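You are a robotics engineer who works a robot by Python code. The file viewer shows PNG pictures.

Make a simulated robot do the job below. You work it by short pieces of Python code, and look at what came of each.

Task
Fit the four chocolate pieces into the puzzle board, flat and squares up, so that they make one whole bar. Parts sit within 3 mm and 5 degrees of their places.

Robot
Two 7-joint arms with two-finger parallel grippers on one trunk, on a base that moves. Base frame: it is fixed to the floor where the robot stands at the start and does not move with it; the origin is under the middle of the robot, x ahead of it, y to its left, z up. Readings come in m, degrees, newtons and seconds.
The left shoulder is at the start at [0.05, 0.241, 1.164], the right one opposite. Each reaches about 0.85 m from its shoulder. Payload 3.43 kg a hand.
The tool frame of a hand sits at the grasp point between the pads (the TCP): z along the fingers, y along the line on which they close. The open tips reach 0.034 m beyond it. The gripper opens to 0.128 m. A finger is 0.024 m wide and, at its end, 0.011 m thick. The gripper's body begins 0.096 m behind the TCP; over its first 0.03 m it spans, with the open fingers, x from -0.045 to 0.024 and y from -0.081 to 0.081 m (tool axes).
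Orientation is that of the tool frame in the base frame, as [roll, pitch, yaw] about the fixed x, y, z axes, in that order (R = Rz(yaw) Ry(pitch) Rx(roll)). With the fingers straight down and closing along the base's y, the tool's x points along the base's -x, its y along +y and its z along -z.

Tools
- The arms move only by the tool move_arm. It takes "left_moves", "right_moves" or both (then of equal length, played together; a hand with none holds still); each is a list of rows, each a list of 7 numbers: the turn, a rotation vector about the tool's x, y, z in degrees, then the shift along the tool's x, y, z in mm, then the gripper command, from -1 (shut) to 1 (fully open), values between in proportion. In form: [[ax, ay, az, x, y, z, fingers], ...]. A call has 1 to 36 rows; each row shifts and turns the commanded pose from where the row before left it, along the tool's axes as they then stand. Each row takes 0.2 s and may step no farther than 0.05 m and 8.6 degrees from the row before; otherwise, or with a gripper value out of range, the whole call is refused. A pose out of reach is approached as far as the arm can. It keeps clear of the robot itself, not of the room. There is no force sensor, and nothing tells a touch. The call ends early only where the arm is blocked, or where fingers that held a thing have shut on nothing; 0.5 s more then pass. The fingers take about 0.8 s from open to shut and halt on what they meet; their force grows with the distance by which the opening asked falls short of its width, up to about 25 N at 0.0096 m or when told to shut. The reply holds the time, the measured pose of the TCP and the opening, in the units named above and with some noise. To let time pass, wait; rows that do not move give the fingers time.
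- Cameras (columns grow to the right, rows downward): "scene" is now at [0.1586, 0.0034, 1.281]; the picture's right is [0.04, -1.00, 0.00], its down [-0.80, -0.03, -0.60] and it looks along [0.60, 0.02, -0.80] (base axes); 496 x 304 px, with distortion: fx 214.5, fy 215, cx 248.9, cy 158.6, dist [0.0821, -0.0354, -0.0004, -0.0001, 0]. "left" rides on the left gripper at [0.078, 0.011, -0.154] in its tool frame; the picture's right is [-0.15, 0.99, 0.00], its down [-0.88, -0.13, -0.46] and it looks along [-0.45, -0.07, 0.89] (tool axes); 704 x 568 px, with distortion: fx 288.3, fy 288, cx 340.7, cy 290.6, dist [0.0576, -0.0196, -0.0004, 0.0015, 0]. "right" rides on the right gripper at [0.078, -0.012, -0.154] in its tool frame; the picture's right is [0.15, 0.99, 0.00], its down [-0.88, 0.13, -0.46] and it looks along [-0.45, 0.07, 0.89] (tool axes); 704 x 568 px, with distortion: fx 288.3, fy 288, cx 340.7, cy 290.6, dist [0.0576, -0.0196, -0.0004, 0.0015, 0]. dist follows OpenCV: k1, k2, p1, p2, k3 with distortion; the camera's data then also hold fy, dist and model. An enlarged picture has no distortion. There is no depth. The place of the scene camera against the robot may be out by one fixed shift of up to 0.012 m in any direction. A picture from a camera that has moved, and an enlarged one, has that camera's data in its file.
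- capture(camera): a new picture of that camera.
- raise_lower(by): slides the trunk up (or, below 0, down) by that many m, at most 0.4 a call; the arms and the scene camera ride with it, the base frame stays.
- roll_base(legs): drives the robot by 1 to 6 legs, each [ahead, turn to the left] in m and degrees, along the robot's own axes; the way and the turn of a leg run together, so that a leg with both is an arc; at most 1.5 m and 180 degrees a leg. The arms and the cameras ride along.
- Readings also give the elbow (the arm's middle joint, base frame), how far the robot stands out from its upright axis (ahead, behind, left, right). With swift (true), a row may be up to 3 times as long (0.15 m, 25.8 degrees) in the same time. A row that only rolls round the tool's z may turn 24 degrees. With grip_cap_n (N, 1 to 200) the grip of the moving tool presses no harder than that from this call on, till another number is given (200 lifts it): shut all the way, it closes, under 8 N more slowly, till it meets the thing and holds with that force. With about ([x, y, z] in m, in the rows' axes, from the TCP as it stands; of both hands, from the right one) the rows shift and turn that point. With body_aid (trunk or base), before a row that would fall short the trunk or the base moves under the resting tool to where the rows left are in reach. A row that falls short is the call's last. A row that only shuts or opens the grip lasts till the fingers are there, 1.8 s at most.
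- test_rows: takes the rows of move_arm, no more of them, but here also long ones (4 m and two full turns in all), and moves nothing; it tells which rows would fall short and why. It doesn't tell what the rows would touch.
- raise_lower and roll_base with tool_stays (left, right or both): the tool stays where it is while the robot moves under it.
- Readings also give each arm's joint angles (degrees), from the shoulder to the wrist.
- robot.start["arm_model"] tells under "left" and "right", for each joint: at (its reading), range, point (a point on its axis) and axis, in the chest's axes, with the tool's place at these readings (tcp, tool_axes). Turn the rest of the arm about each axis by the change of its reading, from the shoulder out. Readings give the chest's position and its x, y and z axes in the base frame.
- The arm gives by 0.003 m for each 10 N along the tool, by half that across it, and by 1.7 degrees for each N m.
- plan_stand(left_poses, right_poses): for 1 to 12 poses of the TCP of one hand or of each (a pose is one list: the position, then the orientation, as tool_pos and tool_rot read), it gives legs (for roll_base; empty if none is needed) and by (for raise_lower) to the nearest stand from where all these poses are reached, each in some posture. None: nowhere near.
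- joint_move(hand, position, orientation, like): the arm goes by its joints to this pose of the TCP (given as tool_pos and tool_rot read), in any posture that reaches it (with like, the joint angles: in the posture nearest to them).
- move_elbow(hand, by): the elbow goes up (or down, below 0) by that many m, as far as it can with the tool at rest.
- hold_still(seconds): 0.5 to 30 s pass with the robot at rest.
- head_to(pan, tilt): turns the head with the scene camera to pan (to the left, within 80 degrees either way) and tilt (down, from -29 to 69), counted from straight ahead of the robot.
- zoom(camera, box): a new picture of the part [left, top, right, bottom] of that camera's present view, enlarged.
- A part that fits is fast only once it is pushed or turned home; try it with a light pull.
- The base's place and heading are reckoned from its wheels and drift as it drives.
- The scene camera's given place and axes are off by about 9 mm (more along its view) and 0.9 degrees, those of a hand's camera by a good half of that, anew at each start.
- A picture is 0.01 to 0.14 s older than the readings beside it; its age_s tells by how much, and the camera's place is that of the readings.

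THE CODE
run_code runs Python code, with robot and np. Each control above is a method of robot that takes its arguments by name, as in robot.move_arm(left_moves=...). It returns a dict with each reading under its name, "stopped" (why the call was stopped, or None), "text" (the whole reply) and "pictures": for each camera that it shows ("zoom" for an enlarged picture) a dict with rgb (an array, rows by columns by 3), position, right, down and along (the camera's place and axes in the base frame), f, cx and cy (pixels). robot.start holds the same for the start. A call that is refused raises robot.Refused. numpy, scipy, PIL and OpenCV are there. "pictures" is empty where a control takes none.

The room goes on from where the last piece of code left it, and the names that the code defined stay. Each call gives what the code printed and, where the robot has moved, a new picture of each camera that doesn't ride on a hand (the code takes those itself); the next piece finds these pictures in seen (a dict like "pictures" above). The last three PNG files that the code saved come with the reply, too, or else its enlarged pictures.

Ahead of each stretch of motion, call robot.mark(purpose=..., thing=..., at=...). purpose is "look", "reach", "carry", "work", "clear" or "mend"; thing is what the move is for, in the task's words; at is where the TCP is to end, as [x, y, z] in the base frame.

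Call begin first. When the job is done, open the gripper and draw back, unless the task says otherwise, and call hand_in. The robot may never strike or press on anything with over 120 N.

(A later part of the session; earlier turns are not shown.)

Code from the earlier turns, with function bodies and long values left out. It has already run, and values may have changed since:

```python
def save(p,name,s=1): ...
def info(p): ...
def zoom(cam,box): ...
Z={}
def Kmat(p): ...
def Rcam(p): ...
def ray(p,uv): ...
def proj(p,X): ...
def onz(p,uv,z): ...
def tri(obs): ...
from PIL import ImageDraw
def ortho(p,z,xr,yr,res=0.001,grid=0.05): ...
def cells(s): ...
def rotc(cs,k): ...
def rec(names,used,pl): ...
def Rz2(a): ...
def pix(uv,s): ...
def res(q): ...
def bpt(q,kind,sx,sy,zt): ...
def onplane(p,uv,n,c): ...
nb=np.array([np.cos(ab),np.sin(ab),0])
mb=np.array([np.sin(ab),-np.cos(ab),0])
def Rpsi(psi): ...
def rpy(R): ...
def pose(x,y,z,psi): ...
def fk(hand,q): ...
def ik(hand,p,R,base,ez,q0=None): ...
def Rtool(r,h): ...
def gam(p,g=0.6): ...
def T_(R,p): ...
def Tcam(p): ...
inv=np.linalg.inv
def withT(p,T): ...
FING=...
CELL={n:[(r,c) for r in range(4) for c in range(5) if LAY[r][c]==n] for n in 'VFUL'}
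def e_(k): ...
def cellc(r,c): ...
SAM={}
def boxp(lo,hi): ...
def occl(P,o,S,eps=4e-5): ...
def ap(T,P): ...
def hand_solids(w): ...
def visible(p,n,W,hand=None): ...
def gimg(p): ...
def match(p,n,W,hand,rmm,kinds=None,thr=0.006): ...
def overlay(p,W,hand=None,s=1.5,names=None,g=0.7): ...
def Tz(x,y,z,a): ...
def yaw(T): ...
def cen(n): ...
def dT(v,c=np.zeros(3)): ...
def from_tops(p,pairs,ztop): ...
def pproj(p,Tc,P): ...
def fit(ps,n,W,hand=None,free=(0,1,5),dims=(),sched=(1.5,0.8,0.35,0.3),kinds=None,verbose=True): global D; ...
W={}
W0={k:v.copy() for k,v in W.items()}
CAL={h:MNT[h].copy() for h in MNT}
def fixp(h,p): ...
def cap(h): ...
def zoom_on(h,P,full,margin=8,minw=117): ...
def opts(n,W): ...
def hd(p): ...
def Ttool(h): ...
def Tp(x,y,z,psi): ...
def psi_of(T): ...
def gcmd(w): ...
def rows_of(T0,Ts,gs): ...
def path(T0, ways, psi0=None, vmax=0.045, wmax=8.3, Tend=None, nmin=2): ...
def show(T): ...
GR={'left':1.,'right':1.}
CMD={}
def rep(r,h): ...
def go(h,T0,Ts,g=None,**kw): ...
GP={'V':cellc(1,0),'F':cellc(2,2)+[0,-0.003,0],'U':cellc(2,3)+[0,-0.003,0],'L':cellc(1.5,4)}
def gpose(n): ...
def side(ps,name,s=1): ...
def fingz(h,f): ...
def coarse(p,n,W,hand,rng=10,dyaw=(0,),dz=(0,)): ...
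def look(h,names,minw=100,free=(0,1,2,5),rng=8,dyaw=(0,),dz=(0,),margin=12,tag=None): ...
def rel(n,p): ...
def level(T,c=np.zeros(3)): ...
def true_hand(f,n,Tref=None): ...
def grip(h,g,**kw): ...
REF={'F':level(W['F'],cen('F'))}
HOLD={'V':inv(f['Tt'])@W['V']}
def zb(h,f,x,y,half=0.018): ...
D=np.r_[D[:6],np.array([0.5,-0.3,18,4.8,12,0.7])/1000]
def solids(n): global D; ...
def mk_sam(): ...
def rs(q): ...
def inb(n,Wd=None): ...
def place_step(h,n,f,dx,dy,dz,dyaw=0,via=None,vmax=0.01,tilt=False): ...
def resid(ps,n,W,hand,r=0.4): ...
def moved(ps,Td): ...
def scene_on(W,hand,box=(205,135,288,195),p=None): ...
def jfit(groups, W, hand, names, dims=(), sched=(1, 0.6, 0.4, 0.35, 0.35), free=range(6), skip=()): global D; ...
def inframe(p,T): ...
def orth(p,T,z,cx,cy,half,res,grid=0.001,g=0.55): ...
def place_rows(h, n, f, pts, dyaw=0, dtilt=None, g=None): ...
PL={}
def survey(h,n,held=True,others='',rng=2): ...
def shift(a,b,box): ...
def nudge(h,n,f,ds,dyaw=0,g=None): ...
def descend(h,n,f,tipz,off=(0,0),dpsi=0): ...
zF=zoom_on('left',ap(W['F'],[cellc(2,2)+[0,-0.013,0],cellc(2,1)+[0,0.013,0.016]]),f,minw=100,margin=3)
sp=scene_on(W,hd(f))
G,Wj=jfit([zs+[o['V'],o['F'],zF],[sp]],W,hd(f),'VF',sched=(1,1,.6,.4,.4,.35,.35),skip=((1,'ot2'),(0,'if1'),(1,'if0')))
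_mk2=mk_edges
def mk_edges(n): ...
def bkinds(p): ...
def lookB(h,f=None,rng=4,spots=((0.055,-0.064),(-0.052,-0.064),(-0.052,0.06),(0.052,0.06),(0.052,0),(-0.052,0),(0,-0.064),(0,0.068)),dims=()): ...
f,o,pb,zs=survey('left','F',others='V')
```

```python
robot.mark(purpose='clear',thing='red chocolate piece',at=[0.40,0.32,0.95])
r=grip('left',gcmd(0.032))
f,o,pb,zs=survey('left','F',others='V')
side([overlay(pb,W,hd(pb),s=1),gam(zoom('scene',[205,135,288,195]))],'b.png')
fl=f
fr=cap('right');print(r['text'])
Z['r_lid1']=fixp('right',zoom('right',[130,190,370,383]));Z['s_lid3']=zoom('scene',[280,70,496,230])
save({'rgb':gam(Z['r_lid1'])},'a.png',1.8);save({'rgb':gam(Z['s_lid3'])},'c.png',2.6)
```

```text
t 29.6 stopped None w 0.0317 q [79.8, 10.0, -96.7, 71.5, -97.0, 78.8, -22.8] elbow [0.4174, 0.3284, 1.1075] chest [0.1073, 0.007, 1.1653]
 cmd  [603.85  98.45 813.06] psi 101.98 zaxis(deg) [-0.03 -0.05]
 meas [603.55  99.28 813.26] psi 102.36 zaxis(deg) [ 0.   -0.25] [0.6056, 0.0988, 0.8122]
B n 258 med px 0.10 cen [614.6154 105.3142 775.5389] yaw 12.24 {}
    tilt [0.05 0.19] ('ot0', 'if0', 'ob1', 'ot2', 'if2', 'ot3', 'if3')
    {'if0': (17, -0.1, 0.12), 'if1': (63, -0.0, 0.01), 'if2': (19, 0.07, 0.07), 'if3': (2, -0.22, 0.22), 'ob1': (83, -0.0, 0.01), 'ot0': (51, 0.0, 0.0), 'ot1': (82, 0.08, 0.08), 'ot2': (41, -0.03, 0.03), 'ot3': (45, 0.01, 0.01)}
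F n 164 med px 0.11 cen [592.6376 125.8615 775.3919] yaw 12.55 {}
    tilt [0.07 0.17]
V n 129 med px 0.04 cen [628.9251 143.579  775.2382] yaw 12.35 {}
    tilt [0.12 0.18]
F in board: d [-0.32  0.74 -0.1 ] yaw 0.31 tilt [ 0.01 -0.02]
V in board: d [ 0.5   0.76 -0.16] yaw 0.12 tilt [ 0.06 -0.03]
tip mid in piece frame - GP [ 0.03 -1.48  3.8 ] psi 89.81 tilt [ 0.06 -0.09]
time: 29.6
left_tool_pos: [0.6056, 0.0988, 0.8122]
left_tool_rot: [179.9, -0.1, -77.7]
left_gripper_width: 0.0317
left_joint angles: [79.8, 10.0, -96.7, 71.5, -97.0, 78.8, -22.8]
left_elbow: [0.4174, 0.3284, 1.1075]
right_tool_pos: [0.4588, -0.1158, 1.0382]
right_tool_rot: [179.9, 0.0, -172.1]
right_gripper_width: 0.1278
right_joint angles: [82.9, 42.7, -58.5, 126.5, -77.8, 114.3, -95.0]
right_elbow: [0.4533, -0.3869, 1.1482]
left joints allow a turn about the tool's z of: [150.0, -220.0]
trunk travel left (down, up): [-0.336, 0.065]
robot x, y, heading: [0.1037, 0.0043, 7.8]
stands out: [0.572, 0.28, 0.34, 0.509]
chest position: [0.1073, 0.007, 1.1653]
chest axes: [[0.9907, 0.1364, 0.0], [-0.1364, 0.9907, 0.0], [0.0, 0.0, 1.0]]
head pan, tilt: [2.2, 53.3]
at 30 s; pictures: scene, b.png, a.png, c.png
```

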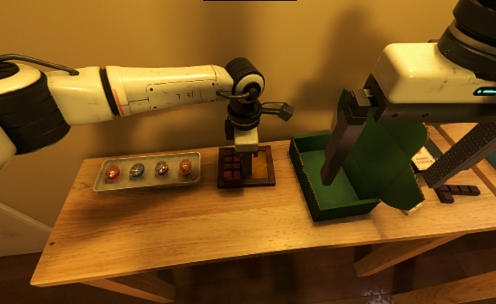

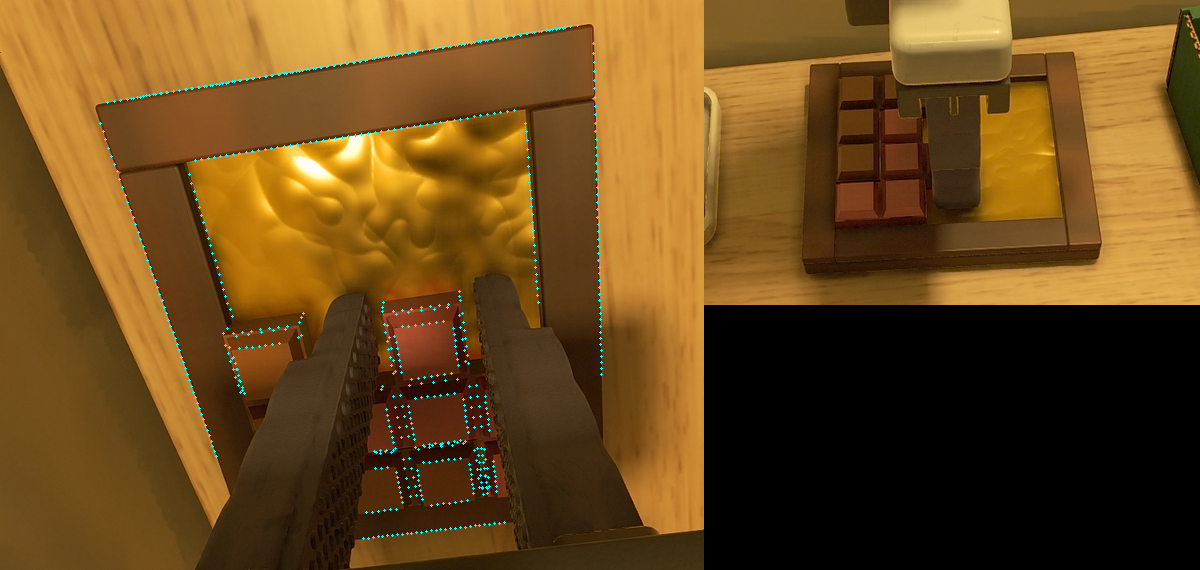

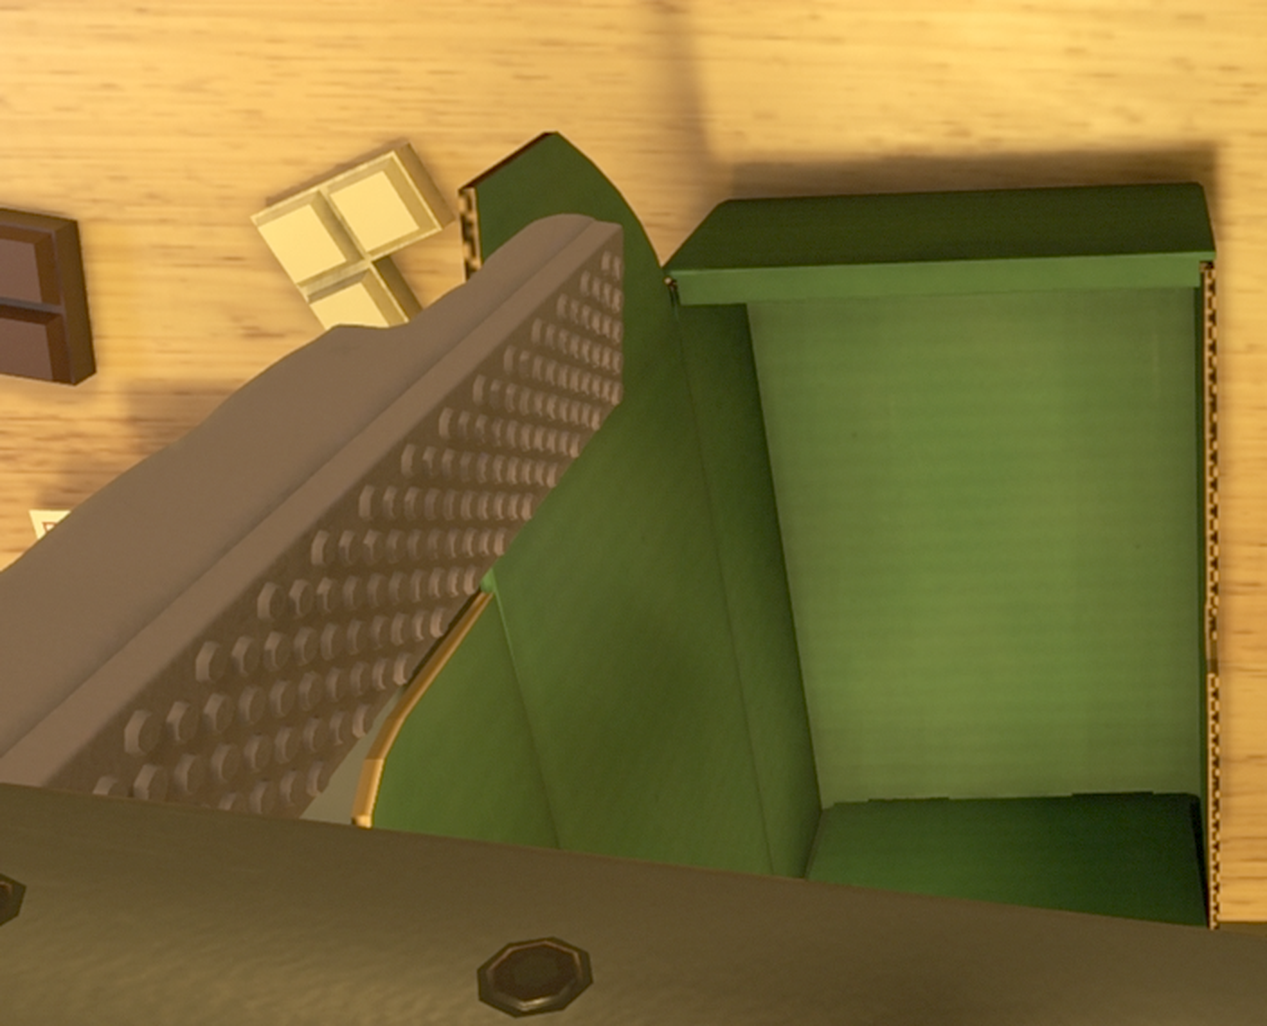

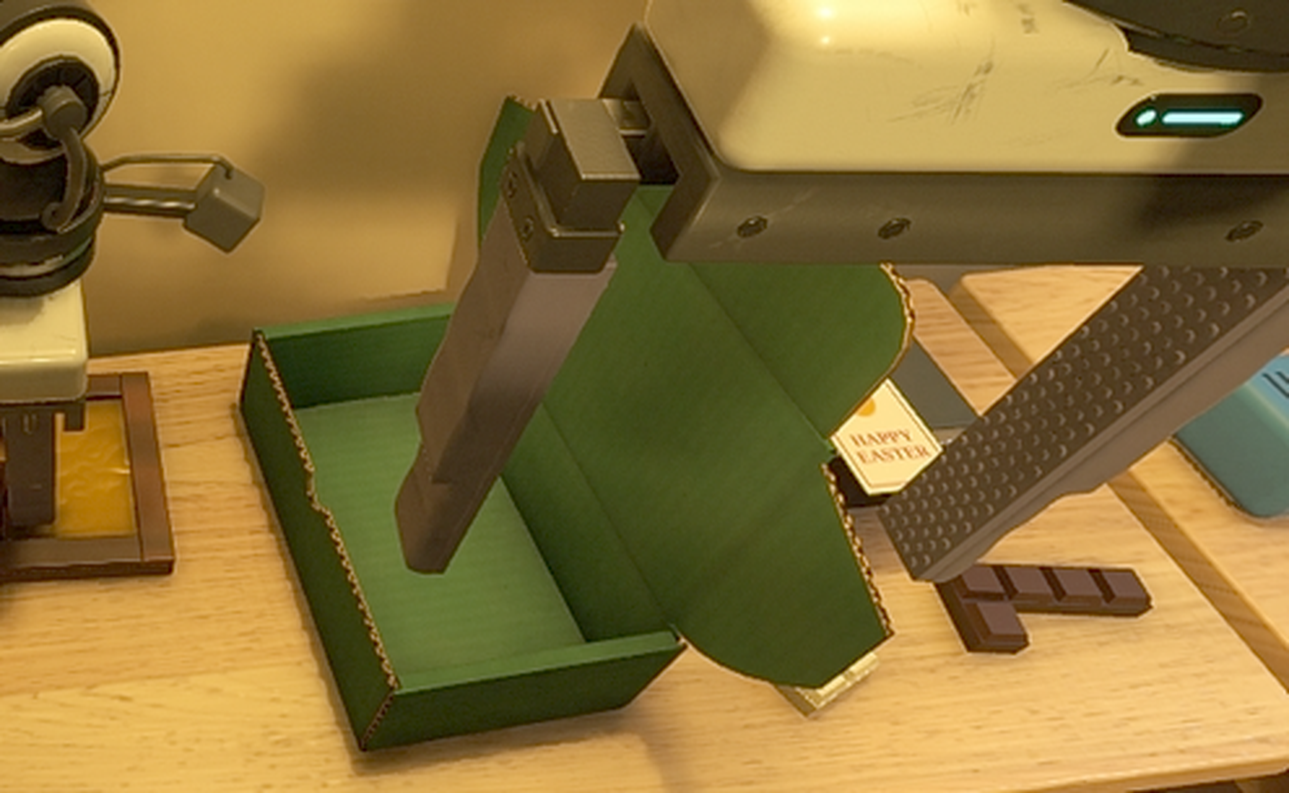

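```python
PL['F']=inv(W['B'])@W['F']
T0=Tp(*CMD['left'][:3,3],102.1);c=T0[:3,3]
Ts=path(T0,[(c[0],c[1],0.88,102.1),(0.53,0.18,0.94,70),(0.43,0.27,0.99,0)],vmax=0.035);n=len(Ts);print(n)
gs=np.interp(np.arange(n),[3,n-2],[GR['left'],1])
robot.mark(purpose='clear',thing='red chocolate piece',at=[0.43,0.27,0.99])
r=go('left',T0,Ts,gs)
fl=cap('left')
rb=fixp('right',Z['r_box'])
print(tri([(Z['r_lid1'],pix((552,132),1.8)),(rb,pix((180,553),2))]))
print(tri([(Z['r_lid1'],pix((552,132),1.8)),(Z['s_lid3'],pix((815,688),2.6))]))
print(tri([(Z['r_lid1'],pix((463,190),1.8)),(Z['s_lid3'],pix((891,634),2.6)),(Z['s_lid2'],pix((660,503),3))]))
print(tri([(Z['s_lid3'],pix((891,634),2.6)),(Z['s_lid2'],pix((660,503),3))]))
print(tri([(Z['r_lid1'],pix((488,575),1.8)),(Z['s_lid3'],pix((828,445),2.6))]))
print(tri([(Z['r_lid1'],pix((668,272),1.8)),(rb,pix((335,580),2))]))
save({'rgb':gam(fl,0.7)},'a.png',2)
```

```text
16
t 33.3 stopped None w 0.128 q [97.0, 56.5, -85.0, 126.0, -80.7, 96.6, -117.6] elbow [0.272, 0.5219, 1.1905] chest [0.1073, 0.007, 1.1645]
 cmd  [430. 270. 990.] psi -0.00 zaxis(deg) [0. 0.]
 meas [429.55 270.52 991.12] psi -0.04 zaxis(deg) [0.13 0.33] [0.4307, 0.2675, 0.991]
(array([ 0.4831, -0.2243,  0.8882]), [array([-0.5,  0.1]), array([ 0.7, -0.2])])
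(array([ 0.4753, -0.2191,  0.9088]), [array([-1.8, -4.4]), array([-1.1, -1.4])])
(array([ 0.4766, -0.2212,  0.9477]), [array([-3.8, -4.5]), array([-2.9,  0.2]), array([ 1.7, -3.3])])
(array([ 0.4765, -0.2222,  0.9471]), [array([-2.1,  0.7]), array([ 3.5, -2.2])])
(array([ 0.5293, -0.1998,  0.9782]), [array([0.9, 5.8]), array([0.7, 1.8])])
(array([ 0.5271, -0.2094,  0.8307]), [array([-0.8,  0.1]), array([ 1.2, -0.4])])
at 33 s; pictures: scene, a.png
```

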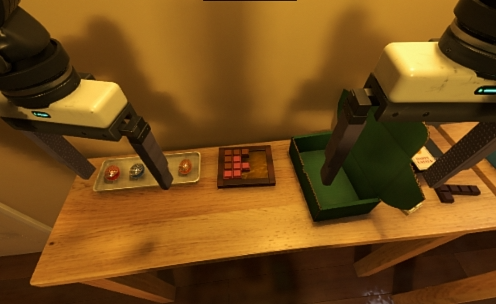

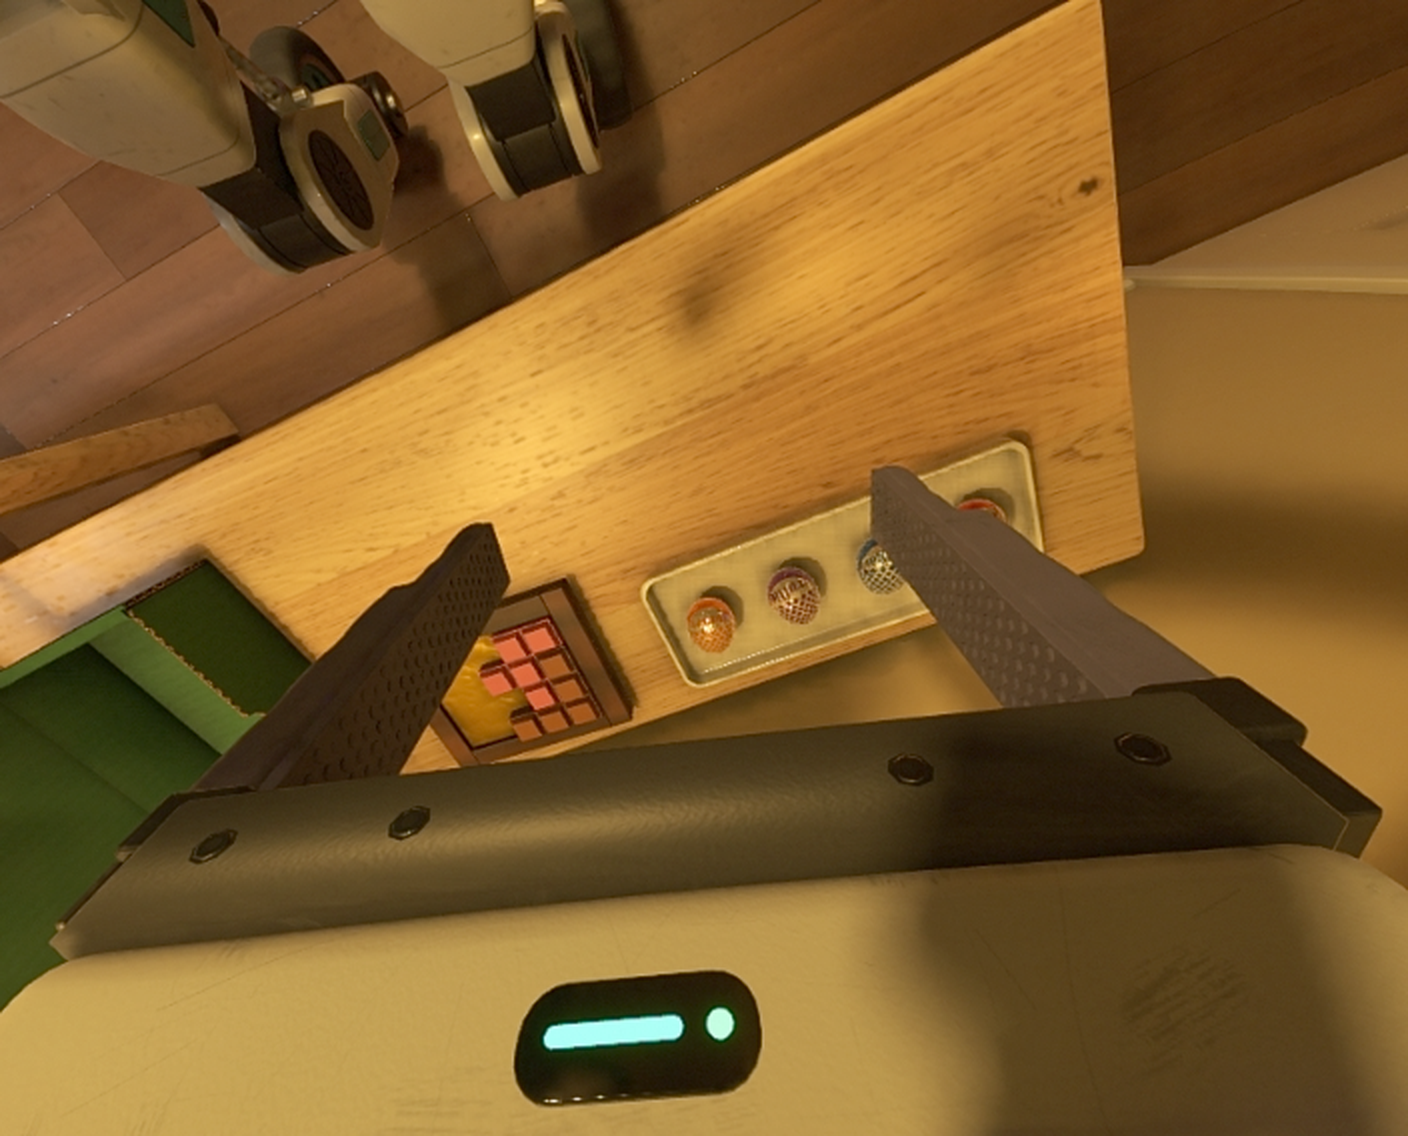

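```python
def grid_(lo,hi,st=0.008):
    return np.array(np.meshgrid(*[np.linspace(a,b,max(2,int((b-a)/st)+1)) for a,b in zip(lo,hi)])).reshape(3,-1).T
def hand_pts(h,w,n=None):
    sg=1 if h=='left' else -1
    P=[grid_([-.013,w/2,-.1],[.013,w/2+.02,.035]),grid_([-.013,-w/2-.02,-.1],[.013,-w/2,.035]),grid_([-.045,-max(.06,w/2+.018),-.165],[.026,max(.06,w/2+.018),-.096]),grid_([.03,-.015+.0115*sg-.008,-.2],[.11,.023+.0115*sg,-.14])]
    a=np.linspace(0,2*np.pi,24);P+=[np.c_[.05*np.cos(a),.05*np.sin(a),a*0+z] for z in np.arange(-.28,-.16,.01)]
    if n: P.append(ap(HOLD[n],SAM[n][0]@D))
    return np.vstack(P)
H0=np.array([0.527,-0.209,0]);nw=np.array([0.958,0.286,0])
def clear(P):
    Q=np.c_[(P-H0)@nb,(P-H0)@mb,P[:,2]];d=[]
    for lo,hi in(([0,-.003,.76],[.225,.012,1.04]),([-.056,-.003,.83],[.28,.008,.975]),([0,-.137,.76],[.225,0,.832])):
        d.append(np.linalg.norm(np.maximum(0,np.maximum(lo-Q,Q-hi)),axis=1).min())
    return round(min(d),3),round(0.72-(P@nw).max(),3)
W['U']=W0['U'].copy();W['U'][:3,3]+=[0.004,-0.001,0]
g,ps=gpose('U');ps-=360;print(g,ps)
T0=Ttool('right');print(show(T0));T0=Tp(0.4585,-0.1165,1.0375,7.85)
Ts=path(T0,[(0.455,-0.17,1.065,-40),(0.47,-0.31,1.06,-130),(g[0]-0.02,g[1]-0.025,1.0,ps+8),(g[0],g[1],0.93,ps),(g[0],g[1],0.83,ps)],vmax=0.035);n=len(Ts);print(n)
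gs=np.interp(np.arange(n),[-1,5],[1,gcmd(0.09)])
for T,gg in zip(Ts,gs): print(T[:3,3].round(3),round(psi_of(T)),clear(ap(T,hand_pts('right',(gg+1)*.064))))
print(robot.test_rows(right_moves=rows_of(T0,Ts,gs))['text'])
```

```text
[ 0.5905 -0.3043  0.7601] -231.27527239565137
[ 459.52 -116.75 1037.86] psi 7.84 zaxis(deg) [-0.07  0.12]
34
[ 0.458 -0.121  1.04 ] 4 (np.float64(0.036), np.float64(0.255))
[ 0.458 -0.129  1.044] -3 (np.float64(0.038), np.float64(0.25))
[ 0.458 -0.139  1.048] -12 (np.float64(0.042), np.float64(0.248))
[ 0.457 -0.149  1.051] -20 (np.float64(0.049), np.float64(0.247))
[ 0.457 -0.16   1.054] -28 (np.float64(0.054), np.float64(0.249))
[ 0.458 -0.17   1.057] -36 (np.float64(0.057), np.float64(0.253))
[ 0.458 -0.181  1.059] -45 (np.float64(0.055), np.float64(0.256))
[ 0.459 -0.193  1.061] -53 (np.float64(0.039), np.float64(0.261))
[ 0.459 -0.204  1.062] -61 (np.float64(0.021), np.float64(0.267))
[ 0.46  -0.216  1.062] -69 (np.float64(0.001), np.float64(0.275))
[ 0.461 -0.229  1.063] -78 (np.float64(0.003), np.float64(0.278))
[ 0.463 -0.241  1.062] -86 (np.float64(0.005), np.float64(0.279))
[ 0.464 -0.254  1.062] -94 (np.float64(0.025), np.float64(0.279))
[ 0.467 -0.265  1.061] -102 (np.float64(0.044), np.float64(0.281))
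[ 0.47  -0.275  1.059] -111 (np.float64(0.06), np.float64(0.272))
[ 0.474 -0.284  1.057] -119 (np.float64(0.061), np.float64(0.261))
[ 0.479 -0.292  1.054] -127 (np.float64(0.055), np.float64(0.249))
[ 0.484 -0.299  1.051] -135 (np.float64(0.05), np.float64(0.239))
[ 0.49  -0.305  1.048] -144 (np.float64(0.042), np.float64(0.231))
[ 0.496 -0.31   1.044] -152 (np.float64(0.036), np.float64(0.223))
[ 0.504 -0.314  1.04 ] -160 (np.float64(0.036), np.float64(0.217))
[ 0.512 -0.317  1.035] -168 (np.float64(0.035), np.float64(0.208))
[ 0.52 -0.32  1.03] -177 (np.float64(0.034), np.float64(0.198))
[ 0.529 -0.321  1.024] 175 (np.float64(0.036), np.float64(0.19))
[ 0.538 -0.323  1.018] 167 (np.float64(0.037), np.float64(0.184))
[ 0.547 -0.324  1.011] 159 (np.float64(0.045), np.float64(0.18))
[ 0.557 -0.324  1.002] 150 (np.float64(0.053), np.float64(0.178))
[ 0.567 -0.323  0.991] 142 (np.float64(0.06), np.float64(0.177))
[ 0.578 -0.319  0.972] 134 (np.float64(0.049), np.float64(0.176))
[ 0.585 -0.311  0.939] 131 (np.float64(0.037), np.float64(0.172))
[ 0.589 -0.307  0.905] 129 (np.float64(0.035), np.float64(0.169))
[ 0.59  -0.305  0.87 ] 129 (np.float64(0.035), np.float64(0.168))
[ 0.59  -0.304  0.843] 129 (np.float64(0.034), np.float64(0.168))
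[ 0.59  -0.304  0.83 ] 129 (np.float64(0.034), np.float64(0.168))
every row is in reach
at 33 s; pictures: scene
```

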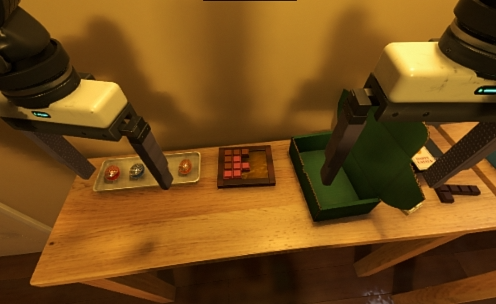

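```python
robot.mark(purpose='reach',thing='white chocolate piece',at=[float(g[0]),float(g[1]),0.80])
r=robot.move_elbow(hand='right',by=0.15);CMD['right']=T0;Tm=rep(r,'right')
T0=Tp(*((T0[:3,3]+Tm[:3,3])/2),7.85)
Ts=path(T0,[(0.44,-0.17,1.085,-40),(0.45,-0.315,1.085,-130),(g[0]-0.025,g[1]-0.03,1.01,ps+8),(g[0]+0.002,g[1]-0.004,0.95,ps),(g[0]+0.002,g[1]-0.004,0.90,ps)],vmax=0.035);n=len(Ts);print(n)
gs=np.interp(np.arange(n),[-1,5],[1,gcmd(0.09)])
cl=np.array([clear(ap(T,hand_pts('right',(gg+1)*.064))) for T,gg in zip(Ts,gs)]);print(cl[:,0])
tx=robot.test_rows(right_moves=rows_of(T0,Ts,gs))['text'];print(tx)
assert cl[:,0].min()>0.025 and 'every row is in reach' in tx and np.linalg.norm(Tm[:3,3]-T0[:3,3])<0.003
r=go('right',T0,Ts,gs)
f=cap('right');side([gam(f,0.7)],'a.png',1.6)
```

```text
t 34.9 stopped None w 0.1278 q [128.1, 46.5, -108.7, 126.5, -63.5, 83.3, -105.9] elbow [0.4004, -0.4072, 1.3024] chest [0.1071, 0.0072, 1.165]
 cmd  [ 458.5 -116.5 1037.5] psi 7.85 zaxis(deg) [0. 0.]
 meas [ 459.5  -116.58 1038.34] psi 7.80 zaxis(deg) [-0.01  0.13] [0.4587, -0.1157, 1.0387]
33
[0.038 0.043 0.051 0.061 0.069 0.075 0.063 0.049 0.031 0.019 0.022 0.024
 0.032 0.048 0.065 0.08  0.085 0.079 0.071 0.062 0.055 0.052 0.043 0.041
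 0.041 0.043 0.052 0.061 0.068 0.051 0.04  0.039 0.039]
every row is in reach
Traceback (most recent call last):
  File "code46", line 9, in <module>
    assert cl[:,0].min()>0.025 and 'every row is in reach' in tx and np.linalg.norm(Tm[:3,3]-T0[:3,3])<0.003
           ^^^^^^^^^^^^^^^^^^^^^^^^^^^^^^^^^^^^^^^^^^^^^^^^^^^^^^^^^^^^^^^^^^^^^^^^^^^^^^^^^^^^^^^^^^^^^^^^^
AssertionError
at 35 s; pictures: scene
```

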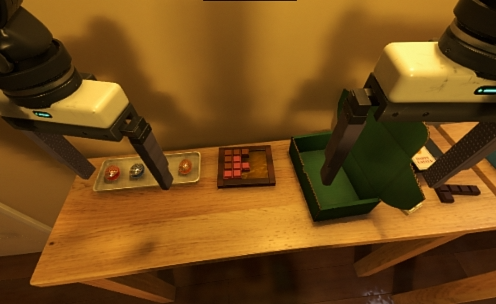

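```python
Ts=path(T0,[(0.44,-0.17,1.10,-40),(0.45,-0.315,1.10,-130),(g[0]-0.025,g[1]-0.03,1.01,ps+8),(g[0]+0.002,g[1]-0.004,0.95,ps),(g[0]+0.001,g[1]-0.002,0.835,ps)],vmax=0.035);n=len(Ts);print(n)
gs=np.interp(np.arange(n),[-1,5],[1,gcmd(0.09)])
cl=np.array([clear(ap(T,hand_pts('right',(gg+1)*.064))) for T,gg in zip(Ts,gs)]);print(cl[:,0])
tx=robot.test_rows(right_moves=rows_of(T0,Ts,gs))['text'];print(tx)
assert cl[:,0].min()>0.025 and 'every row is in reach' in tx
r=go('right',T0,Ts,gs)
f,o=look('right','U',tag='u1',free=range(6),rng=10,dyaw=(-1.5,0,1.5),dz=(-3,0,3),margin=18);rel('U',f)
fz=fingz('right',f)
side([gam(f,0.7),overlay(o['U'],W,hd(f),s=1)],'a.png');side([gam(p,0.5) for p in fz],'c.png')
```

```text
35
[0.039 0.045 0.056 0.067 0.076 0.079 0.065 0.052 0.037 0.029 0.031 0.033
 0.038 0.052 0.068 0.081 0.093 0.09  0.083 0.073 0.065 0.054 0.044 0.04
 0.042 0.043 0.051 0.06  0.068 0.053 0.04  0.039 0.037 0.037 0.037]
every row is in reach
t 42.4 stopped None w 0.0899 q [102.6, 64.8, -123.4, 100.9, -88.8, 67.1, 92.9] elbow [0.3682, -0.4755, 1.1867] chest [0.107, 0.0073, 1.1649]
 cmd  [ 591.46 -306.34  835.  ] psi 128.72 zaxis(deg) [0. 0.]
 meas [ 590.08 -304.1   834.68] psi 129.23 zaxis(deg) [0.3  0.09] [0.5905, -0.3035, 0.8342]
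U n 342 med px 0.20 cen [ 580.5566 -296.1145  758.9902] yaw 38.79 {}
    tilt [0.34 0.12]
tip mid in piece frame - GP [ 2.34  0.43 41.73] psi 90.44 tilt [ 0.64 -0.23]
at 42 s; pictures: scene, a.png, c.png
```

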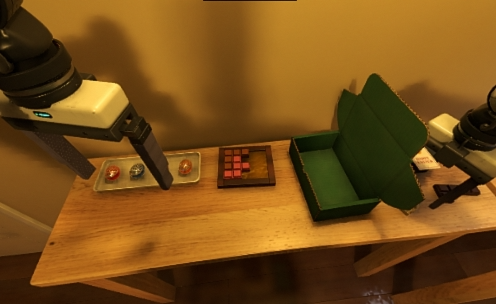

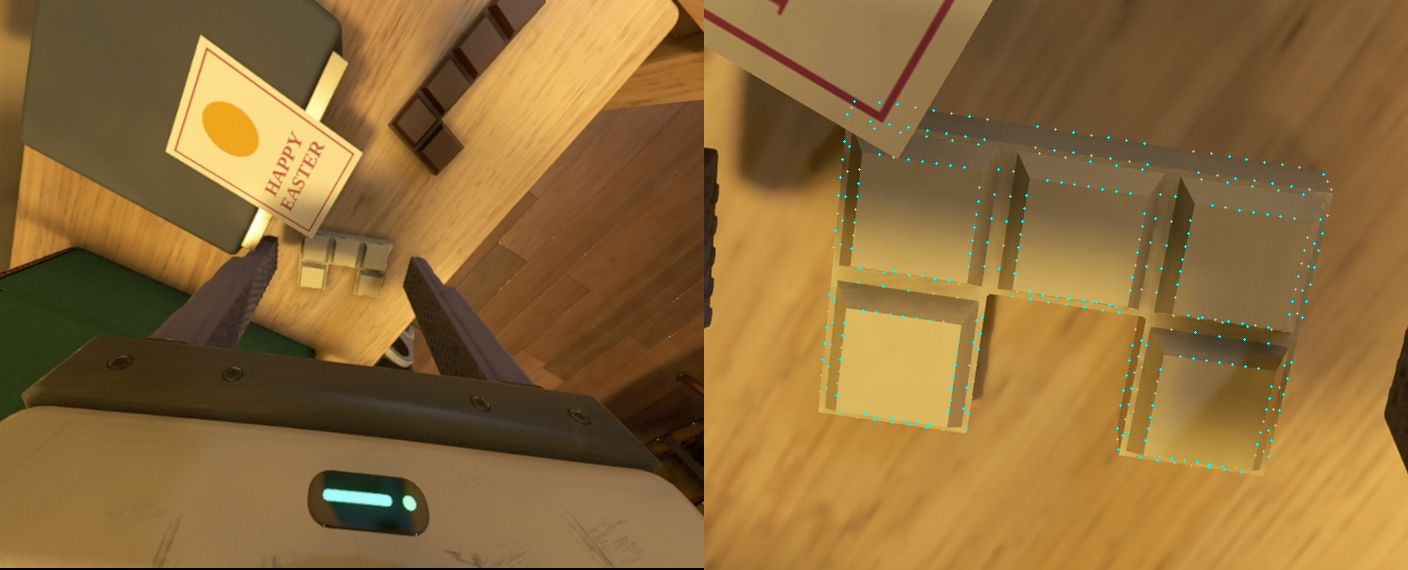

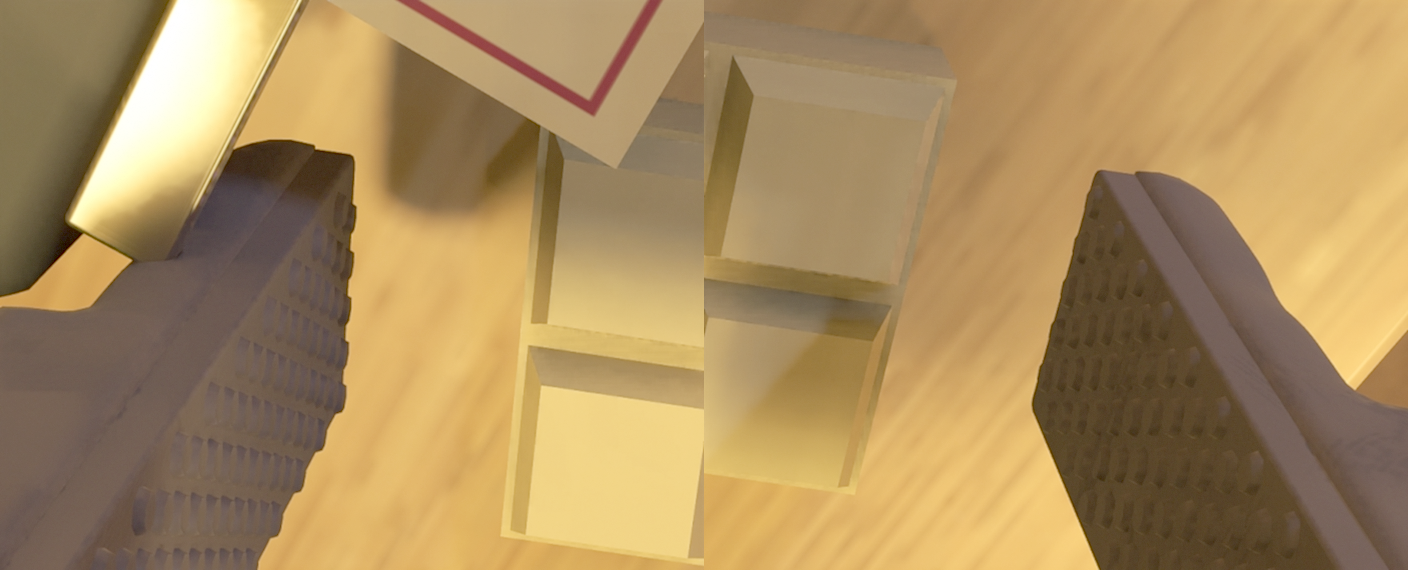

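```python
Z['r_bag']=fixp('right',zoom('right',[130,20,420,290]));Z['s_lid4']=zoom('scene',[280,70,496,230]);Z['s_bag']=zoom('scene',[390,130,496,215])
save({'rgb':gam(Z['r_bag'],0.8)},'a.png',1.8)
save({'rgb':np.vstack([gam(Z['s_lid3']),gam(Z['s_lid4'])])[:,200:]},'b.png',2.6)
save({'rgb':gam(Z['s_bag'])},'c.png',2.6)
print(info(Z['s_lid3']),info(Z['s_lid4']))
```

```text
{'position': array([0.2634, 0.032 , 1.2816]), 'right': array([ 0.1743, -0.9847,  0.    ]), 'down': array([-0.7897, -0.1398, -0.5974]), 'along': array([ 0.5882,  0.1041, -0.802 ]), 'f': 415.0, 'cx': 15.4, 'cy': 168.5, 'age_s': 0.118} {'position': array([0.2631, 0.0323, 1.2812]), 'right': array([ 0.1743, -0.9847,  0.0003]), 'down': array([-0.7895, -0.1399, -0.5976]), 'along': array([ 0.5885,  0.1039, -0.8018]), 'f': 415.0, 'cx': 15.4, 'cy': 168.5, 'age_s': 0.11}
at 42 s; pictures: a.png, b.png, c.png
```

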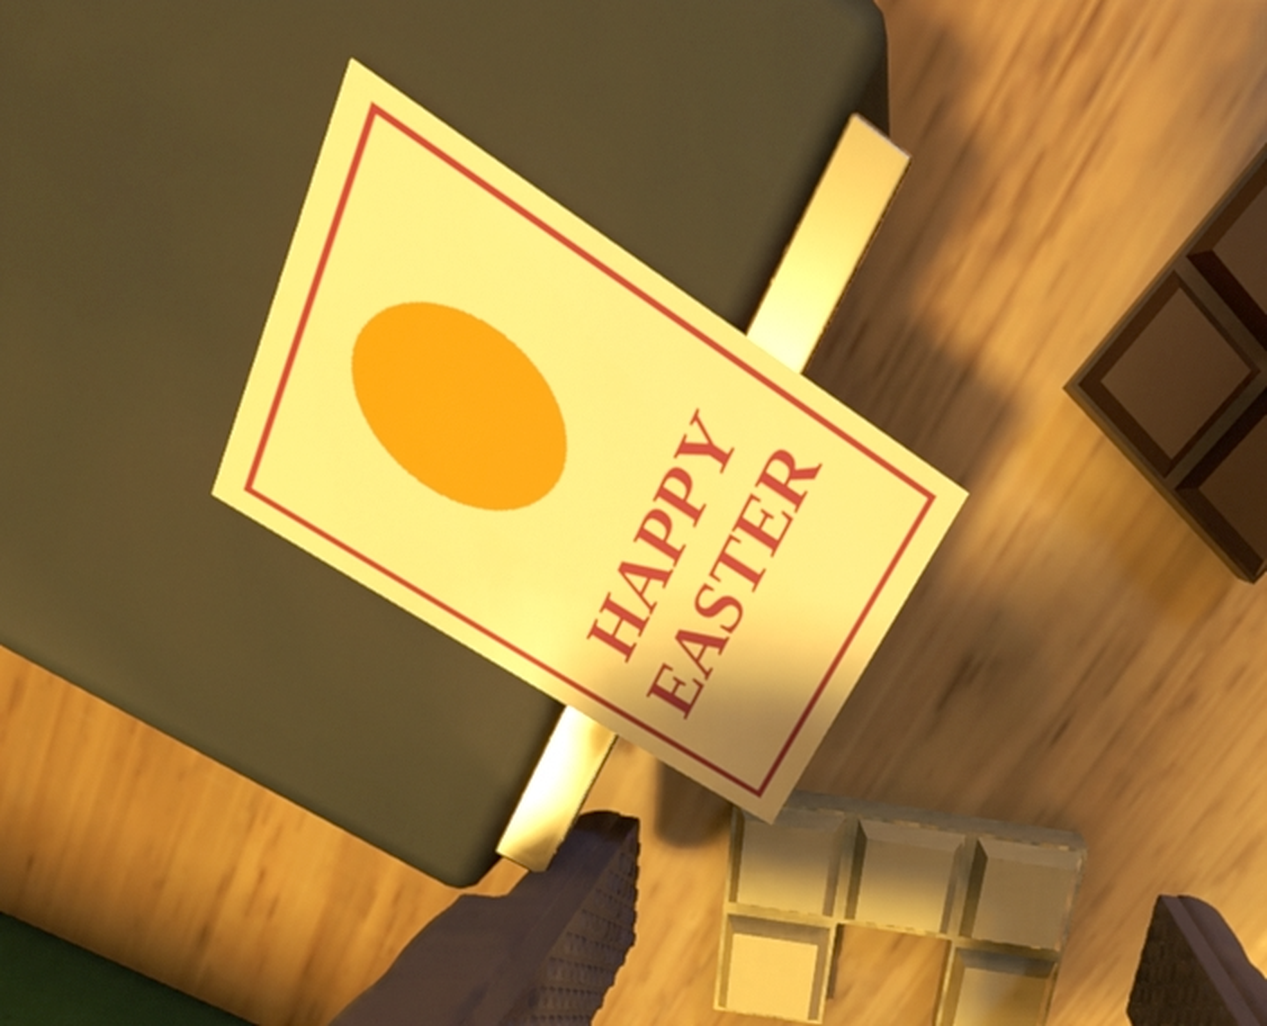

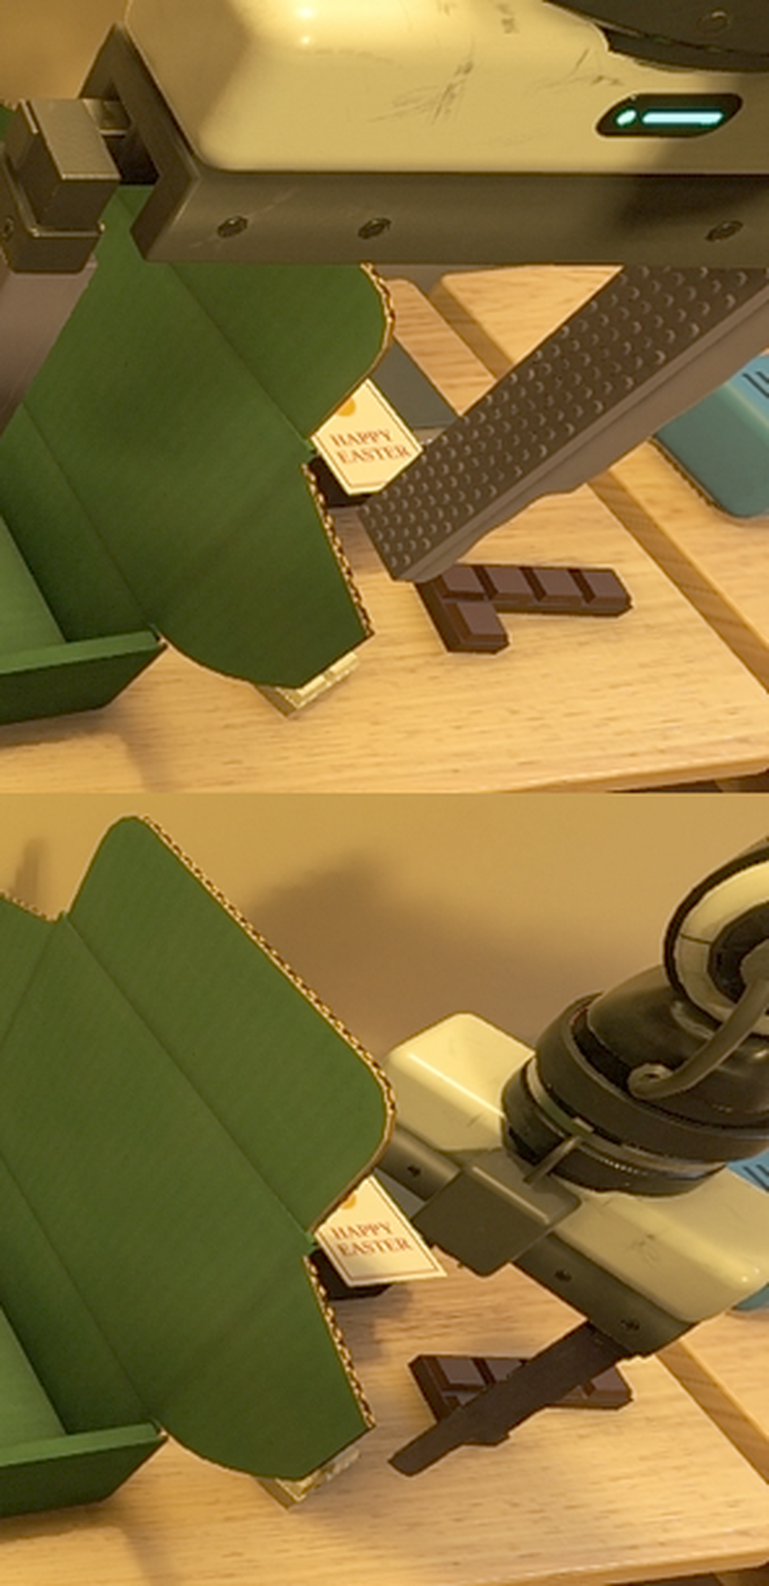

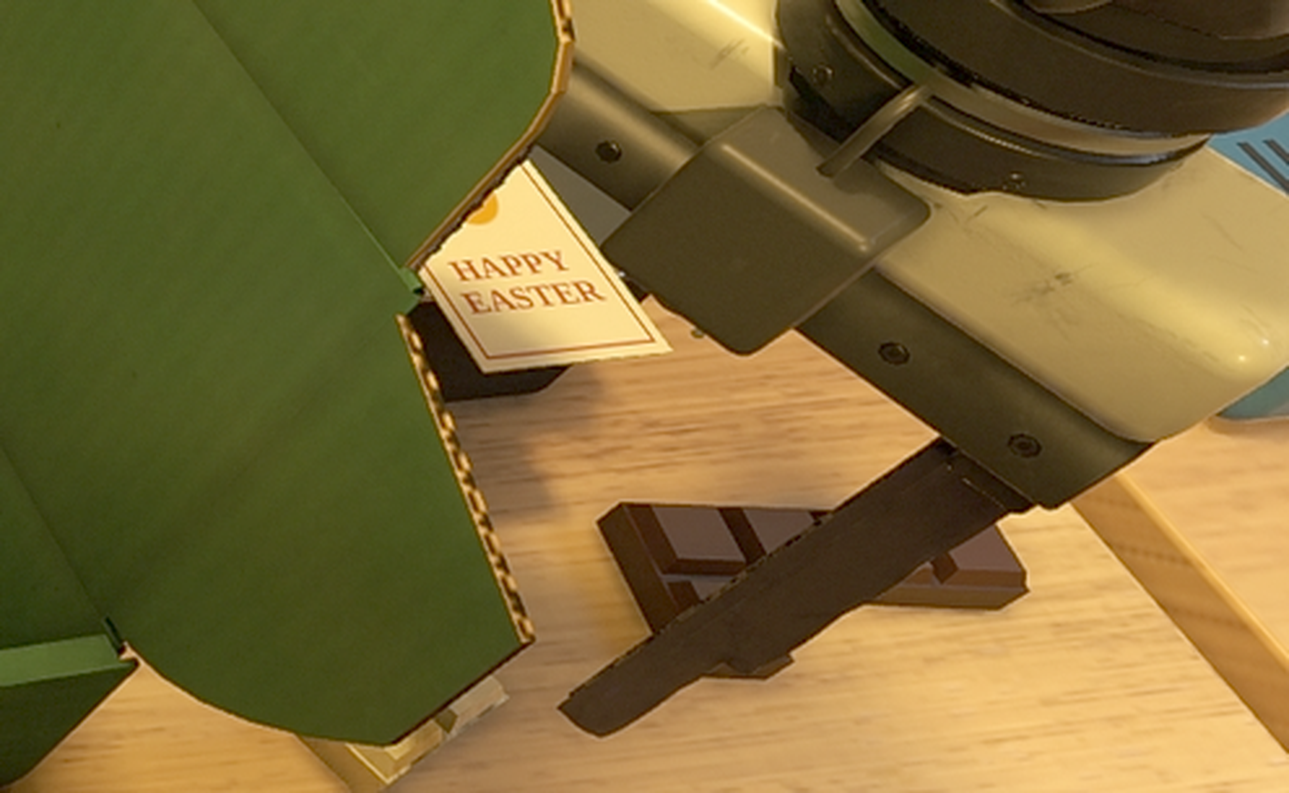

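```python
X,e=tri([(Z['r_bag'],pix((968,493),1.8)),(Z['r_lid1'],pix((30,510),1.8))]);print(X,e)
print(tri([(Z['r_bag'],pix((968,493),1.8)),(Z['s_bag'],pix((670,350),2.6))]))
print(tri([(Z['r_bag'],pix((773,823),1.8)),(Z['s_bag'],pix((484,372),2.6))]))
print('shift card',shift(Z['s_lid3'],Z['s_lid4'],(326,160,352,182)),'lid',shift(Z['s_lid3'],Z['s_lid4'],(300,225,345,262)))
zc=X[2];Ti=inv(f['Tt'])
card=onz(Z['r_bag'],pix([(968,493),(773,823),(212,494),(352,58)],1.8),zc);print(card,np.linalg.norm(card-np.roll(card,1,0),axis=1));print('card in tool',ap(Ti,card)*1000);print('card in U frame',(ap(inv(W['U']),card)-GP['U'])*1000)
for dz in (0,-0.003,-0.008):
    st=onz(Z['r_bag'],pix([(497,850),(545,873),(910,157),(855,114),(465,887),(0,645)],1.8),zc+dz);print(dz,'strip in tool\n',ap(Ti,st)*1000)
im=ortho({**Z['r_bag'],'rgb':gam(Z['r_bag'],0.8)},zc,(0.53,0.75),(-0.42,-0.22),0.00022,0.02);d=ImageDraw.Draw(im)
def poly(P,col): d.line([((-0.22-y)/0.00022,(0.75-x)/0.00022) for x,y,_ in list(P)+[P[0]]],fill=col,width=2)
for s in(1,-1): poly(ap(f['Tt'],[[.012,s*.045,.034],[-.012,s*.045,.034],[-.012,s*.059,.034],[.012,s*.059,.034]]),(255,0,0))
for q in CELL['U']: poly(ap(W['U'],cellc(*q)+np.array([[1,1,0],[1,-1,0],[-1,-1,0],[-1,1,0]])*.012),(0,0,255))
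im.save('a.png')
FING['right']+=[(fz[0],[(353,155),(345,412)],-1,0.09),(fz[1],[(394,170),(328,403)],1,0.09)]
for p,uv,s,w in FING['right']: print(onz(withT(p,CAL['right']),uv,0.034)*1000)
```

```text
[ 0.6358 -0.3575  0.8329] [array([-0.2,  0. ]), array([-0.1, -0.1])]
(array([ 0.6355, -0.3585,  0.8474]), [array([8.9, 0.2]), array([-2.8, -1.7])])
(array([ 0.6229, -0.3136,  0.8437]), [array([5.2, 0.4]), array([-1.6, -1.4])])
shift card [-0.6343  1.1816] lid [-0.3568  1.3918]
[[ 0.6358 -0.3575  0.8329]
 [ 0.6222 -0.3097  0.8329]
 [ 0.6993 -0.2877  0.8329]
 [ 0.7128 -0.336   0.8329]] [0.08   0.0497 0.0802 0.0502]
card in tool [[ 70.3106  -1.6056   1.9274]
 [ 24.6551 -21.3306   1.9334]
 [ 56.3899 -94.9984   2.3778]
 [102.3598 -74.8688   2.3703]]
card in U frame [[   4.1215  -69.7384   74.1136]
 [  23.499   -23.9343   74.1364]
 [  97.4054  -55.1085   74.6465]
 [  77.6256 -101.2301   74.6219]]
0 strip in tool
 [[  14.8519  -60.0821    2.1119]
 [  12.3765  -53.2265    2.0716]
 [ 102.5935  -14.0268    2.0584]
 [ 105.4701  -20.5798    2.0981]
 [   8.4922  -64.7435    2.1226]
 [  33.6699 -125.0178    2.4845]]
-0.003 strip in tool
 [[  13.7143  -60.9934    5.1143]
 [  11.1914  -54.0059    5.0732]
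 [ 103.1434  -14.0523    5.0598]
 [ 106.0753  -20.7314    5.1002]
 [   7.2323  -65.7444    5.1252]
 [  32.8943 -127.1779    5.4941]]
-0.008 strip in tool
 [[  11.8184  -62.5121   10.1182]
 [   9.2161  -55.3049   10.0758]
 [ 104.0599  -14.0949   10.062 ]
 [ 107.0841  -20.9839   10.1036]
 [   5.1326  -67.4125   10.1294]
 [  31.6016 -130.778    10.5099]]
[[ 12.3457 -64.6148  34.    ]
 [-11.529  -64.4403  34.    ]]
[[ 11.5174  64.6401  34.    ]
 [-11.7111  64.4483  34.    ]]
[[ 12.2007 -45.6592  34.    ]
 [-11.8359 -45.2179  34.    ]]
[[ 11.6642  45.4478  34.    ]
 [-11.3156  45.2568  34.    ]]
at 42 s; pictures: a.png
```

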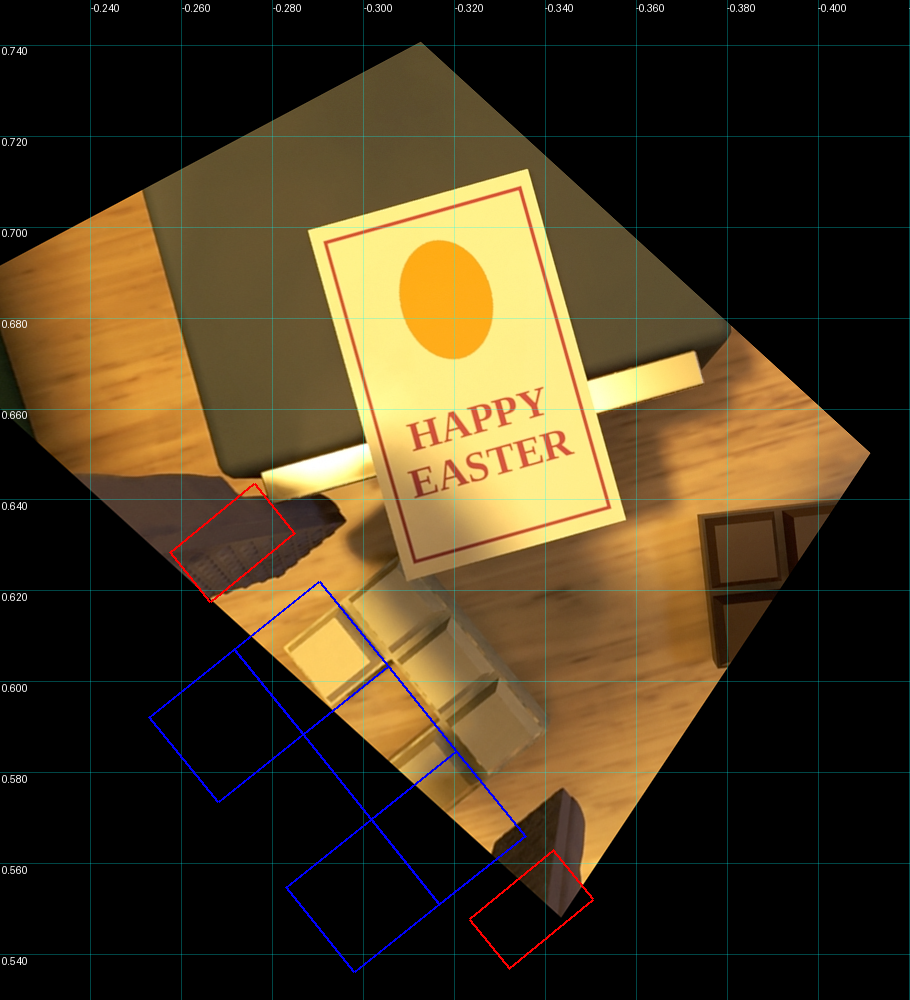

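```python
st=onz(Z['r_bag'],pix([(497,850),(545,873),(910,157)],1.8),zc-0.001);print((ap(inv(W['U']),st)-GP['U'])*1000)
card0=ap(inv(W['U']),card)
T0,Tv=true_hand(f,'U');T0=Tp(*ap(T0,[0,0,0.034])+[0,0,0.034],psi_of(T0));ps=yaw(Tv)+90
Ts=[Tp(*ap(Tv,GP['U']+np.array(v)/1000+[0,0,0.034]),ps) for v in[(0.8,1.8,41.3),(-0.6,2.5,40),(-0.8,2.5,35),(-0.8,2.4,27),(-0.8,2.2,21),(-0.8,2.2,18.5)]]
r=go('right',T0,Ts,[gcmd(0.0795)]*len(Ts))
f,o=look('right','U',tag='u2',free=range(6),rng=5,margin=18);rel('U',f)
zb2=fixp('right',zoom('right',[170,170,340,307]))
side([gam(f,0.7),overlay(o['U'],W,hd(f),s=1)],'a.png');side([gam(zb2,0.6)],'c.png',1.6)
```

```text
[[  62.4868  -13.4596   73.3502]
 [  55.5685  -11.0209   73.3034]
 [  16.8086 -102.1133   73.2566]]
t 43.9 stopped None w 0.0789 q [98.7, 66.6, -121.0, 101.9, -92.0, 64.4, 94.2] elbow [0.3635, -0.4832, 1.174] chest [0.1031, 0.0086, 1.1647]
 cmd  [ 586.45 -304.72  811.49] psi 128.79 zaxis(deg) [0. 0.]
 meas [ 589.98 -304.29  822.78] psi 128.57 zaxis(deg) [2.4  0.99] [0.5888, -0.3043, 0.8216]
U n 350 med px 0.24 cen [ 583.1914 -295.3482  759.6349] yaw 38.81 {}
    tilt [-0.12 -0.02]
tip mid in piece frame - GP [ 1.22  0.92 29.16] psi 89.76 tilt [ 2.39 -0.67]
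at 44 s; pictures: scene, a.png, c.png
```

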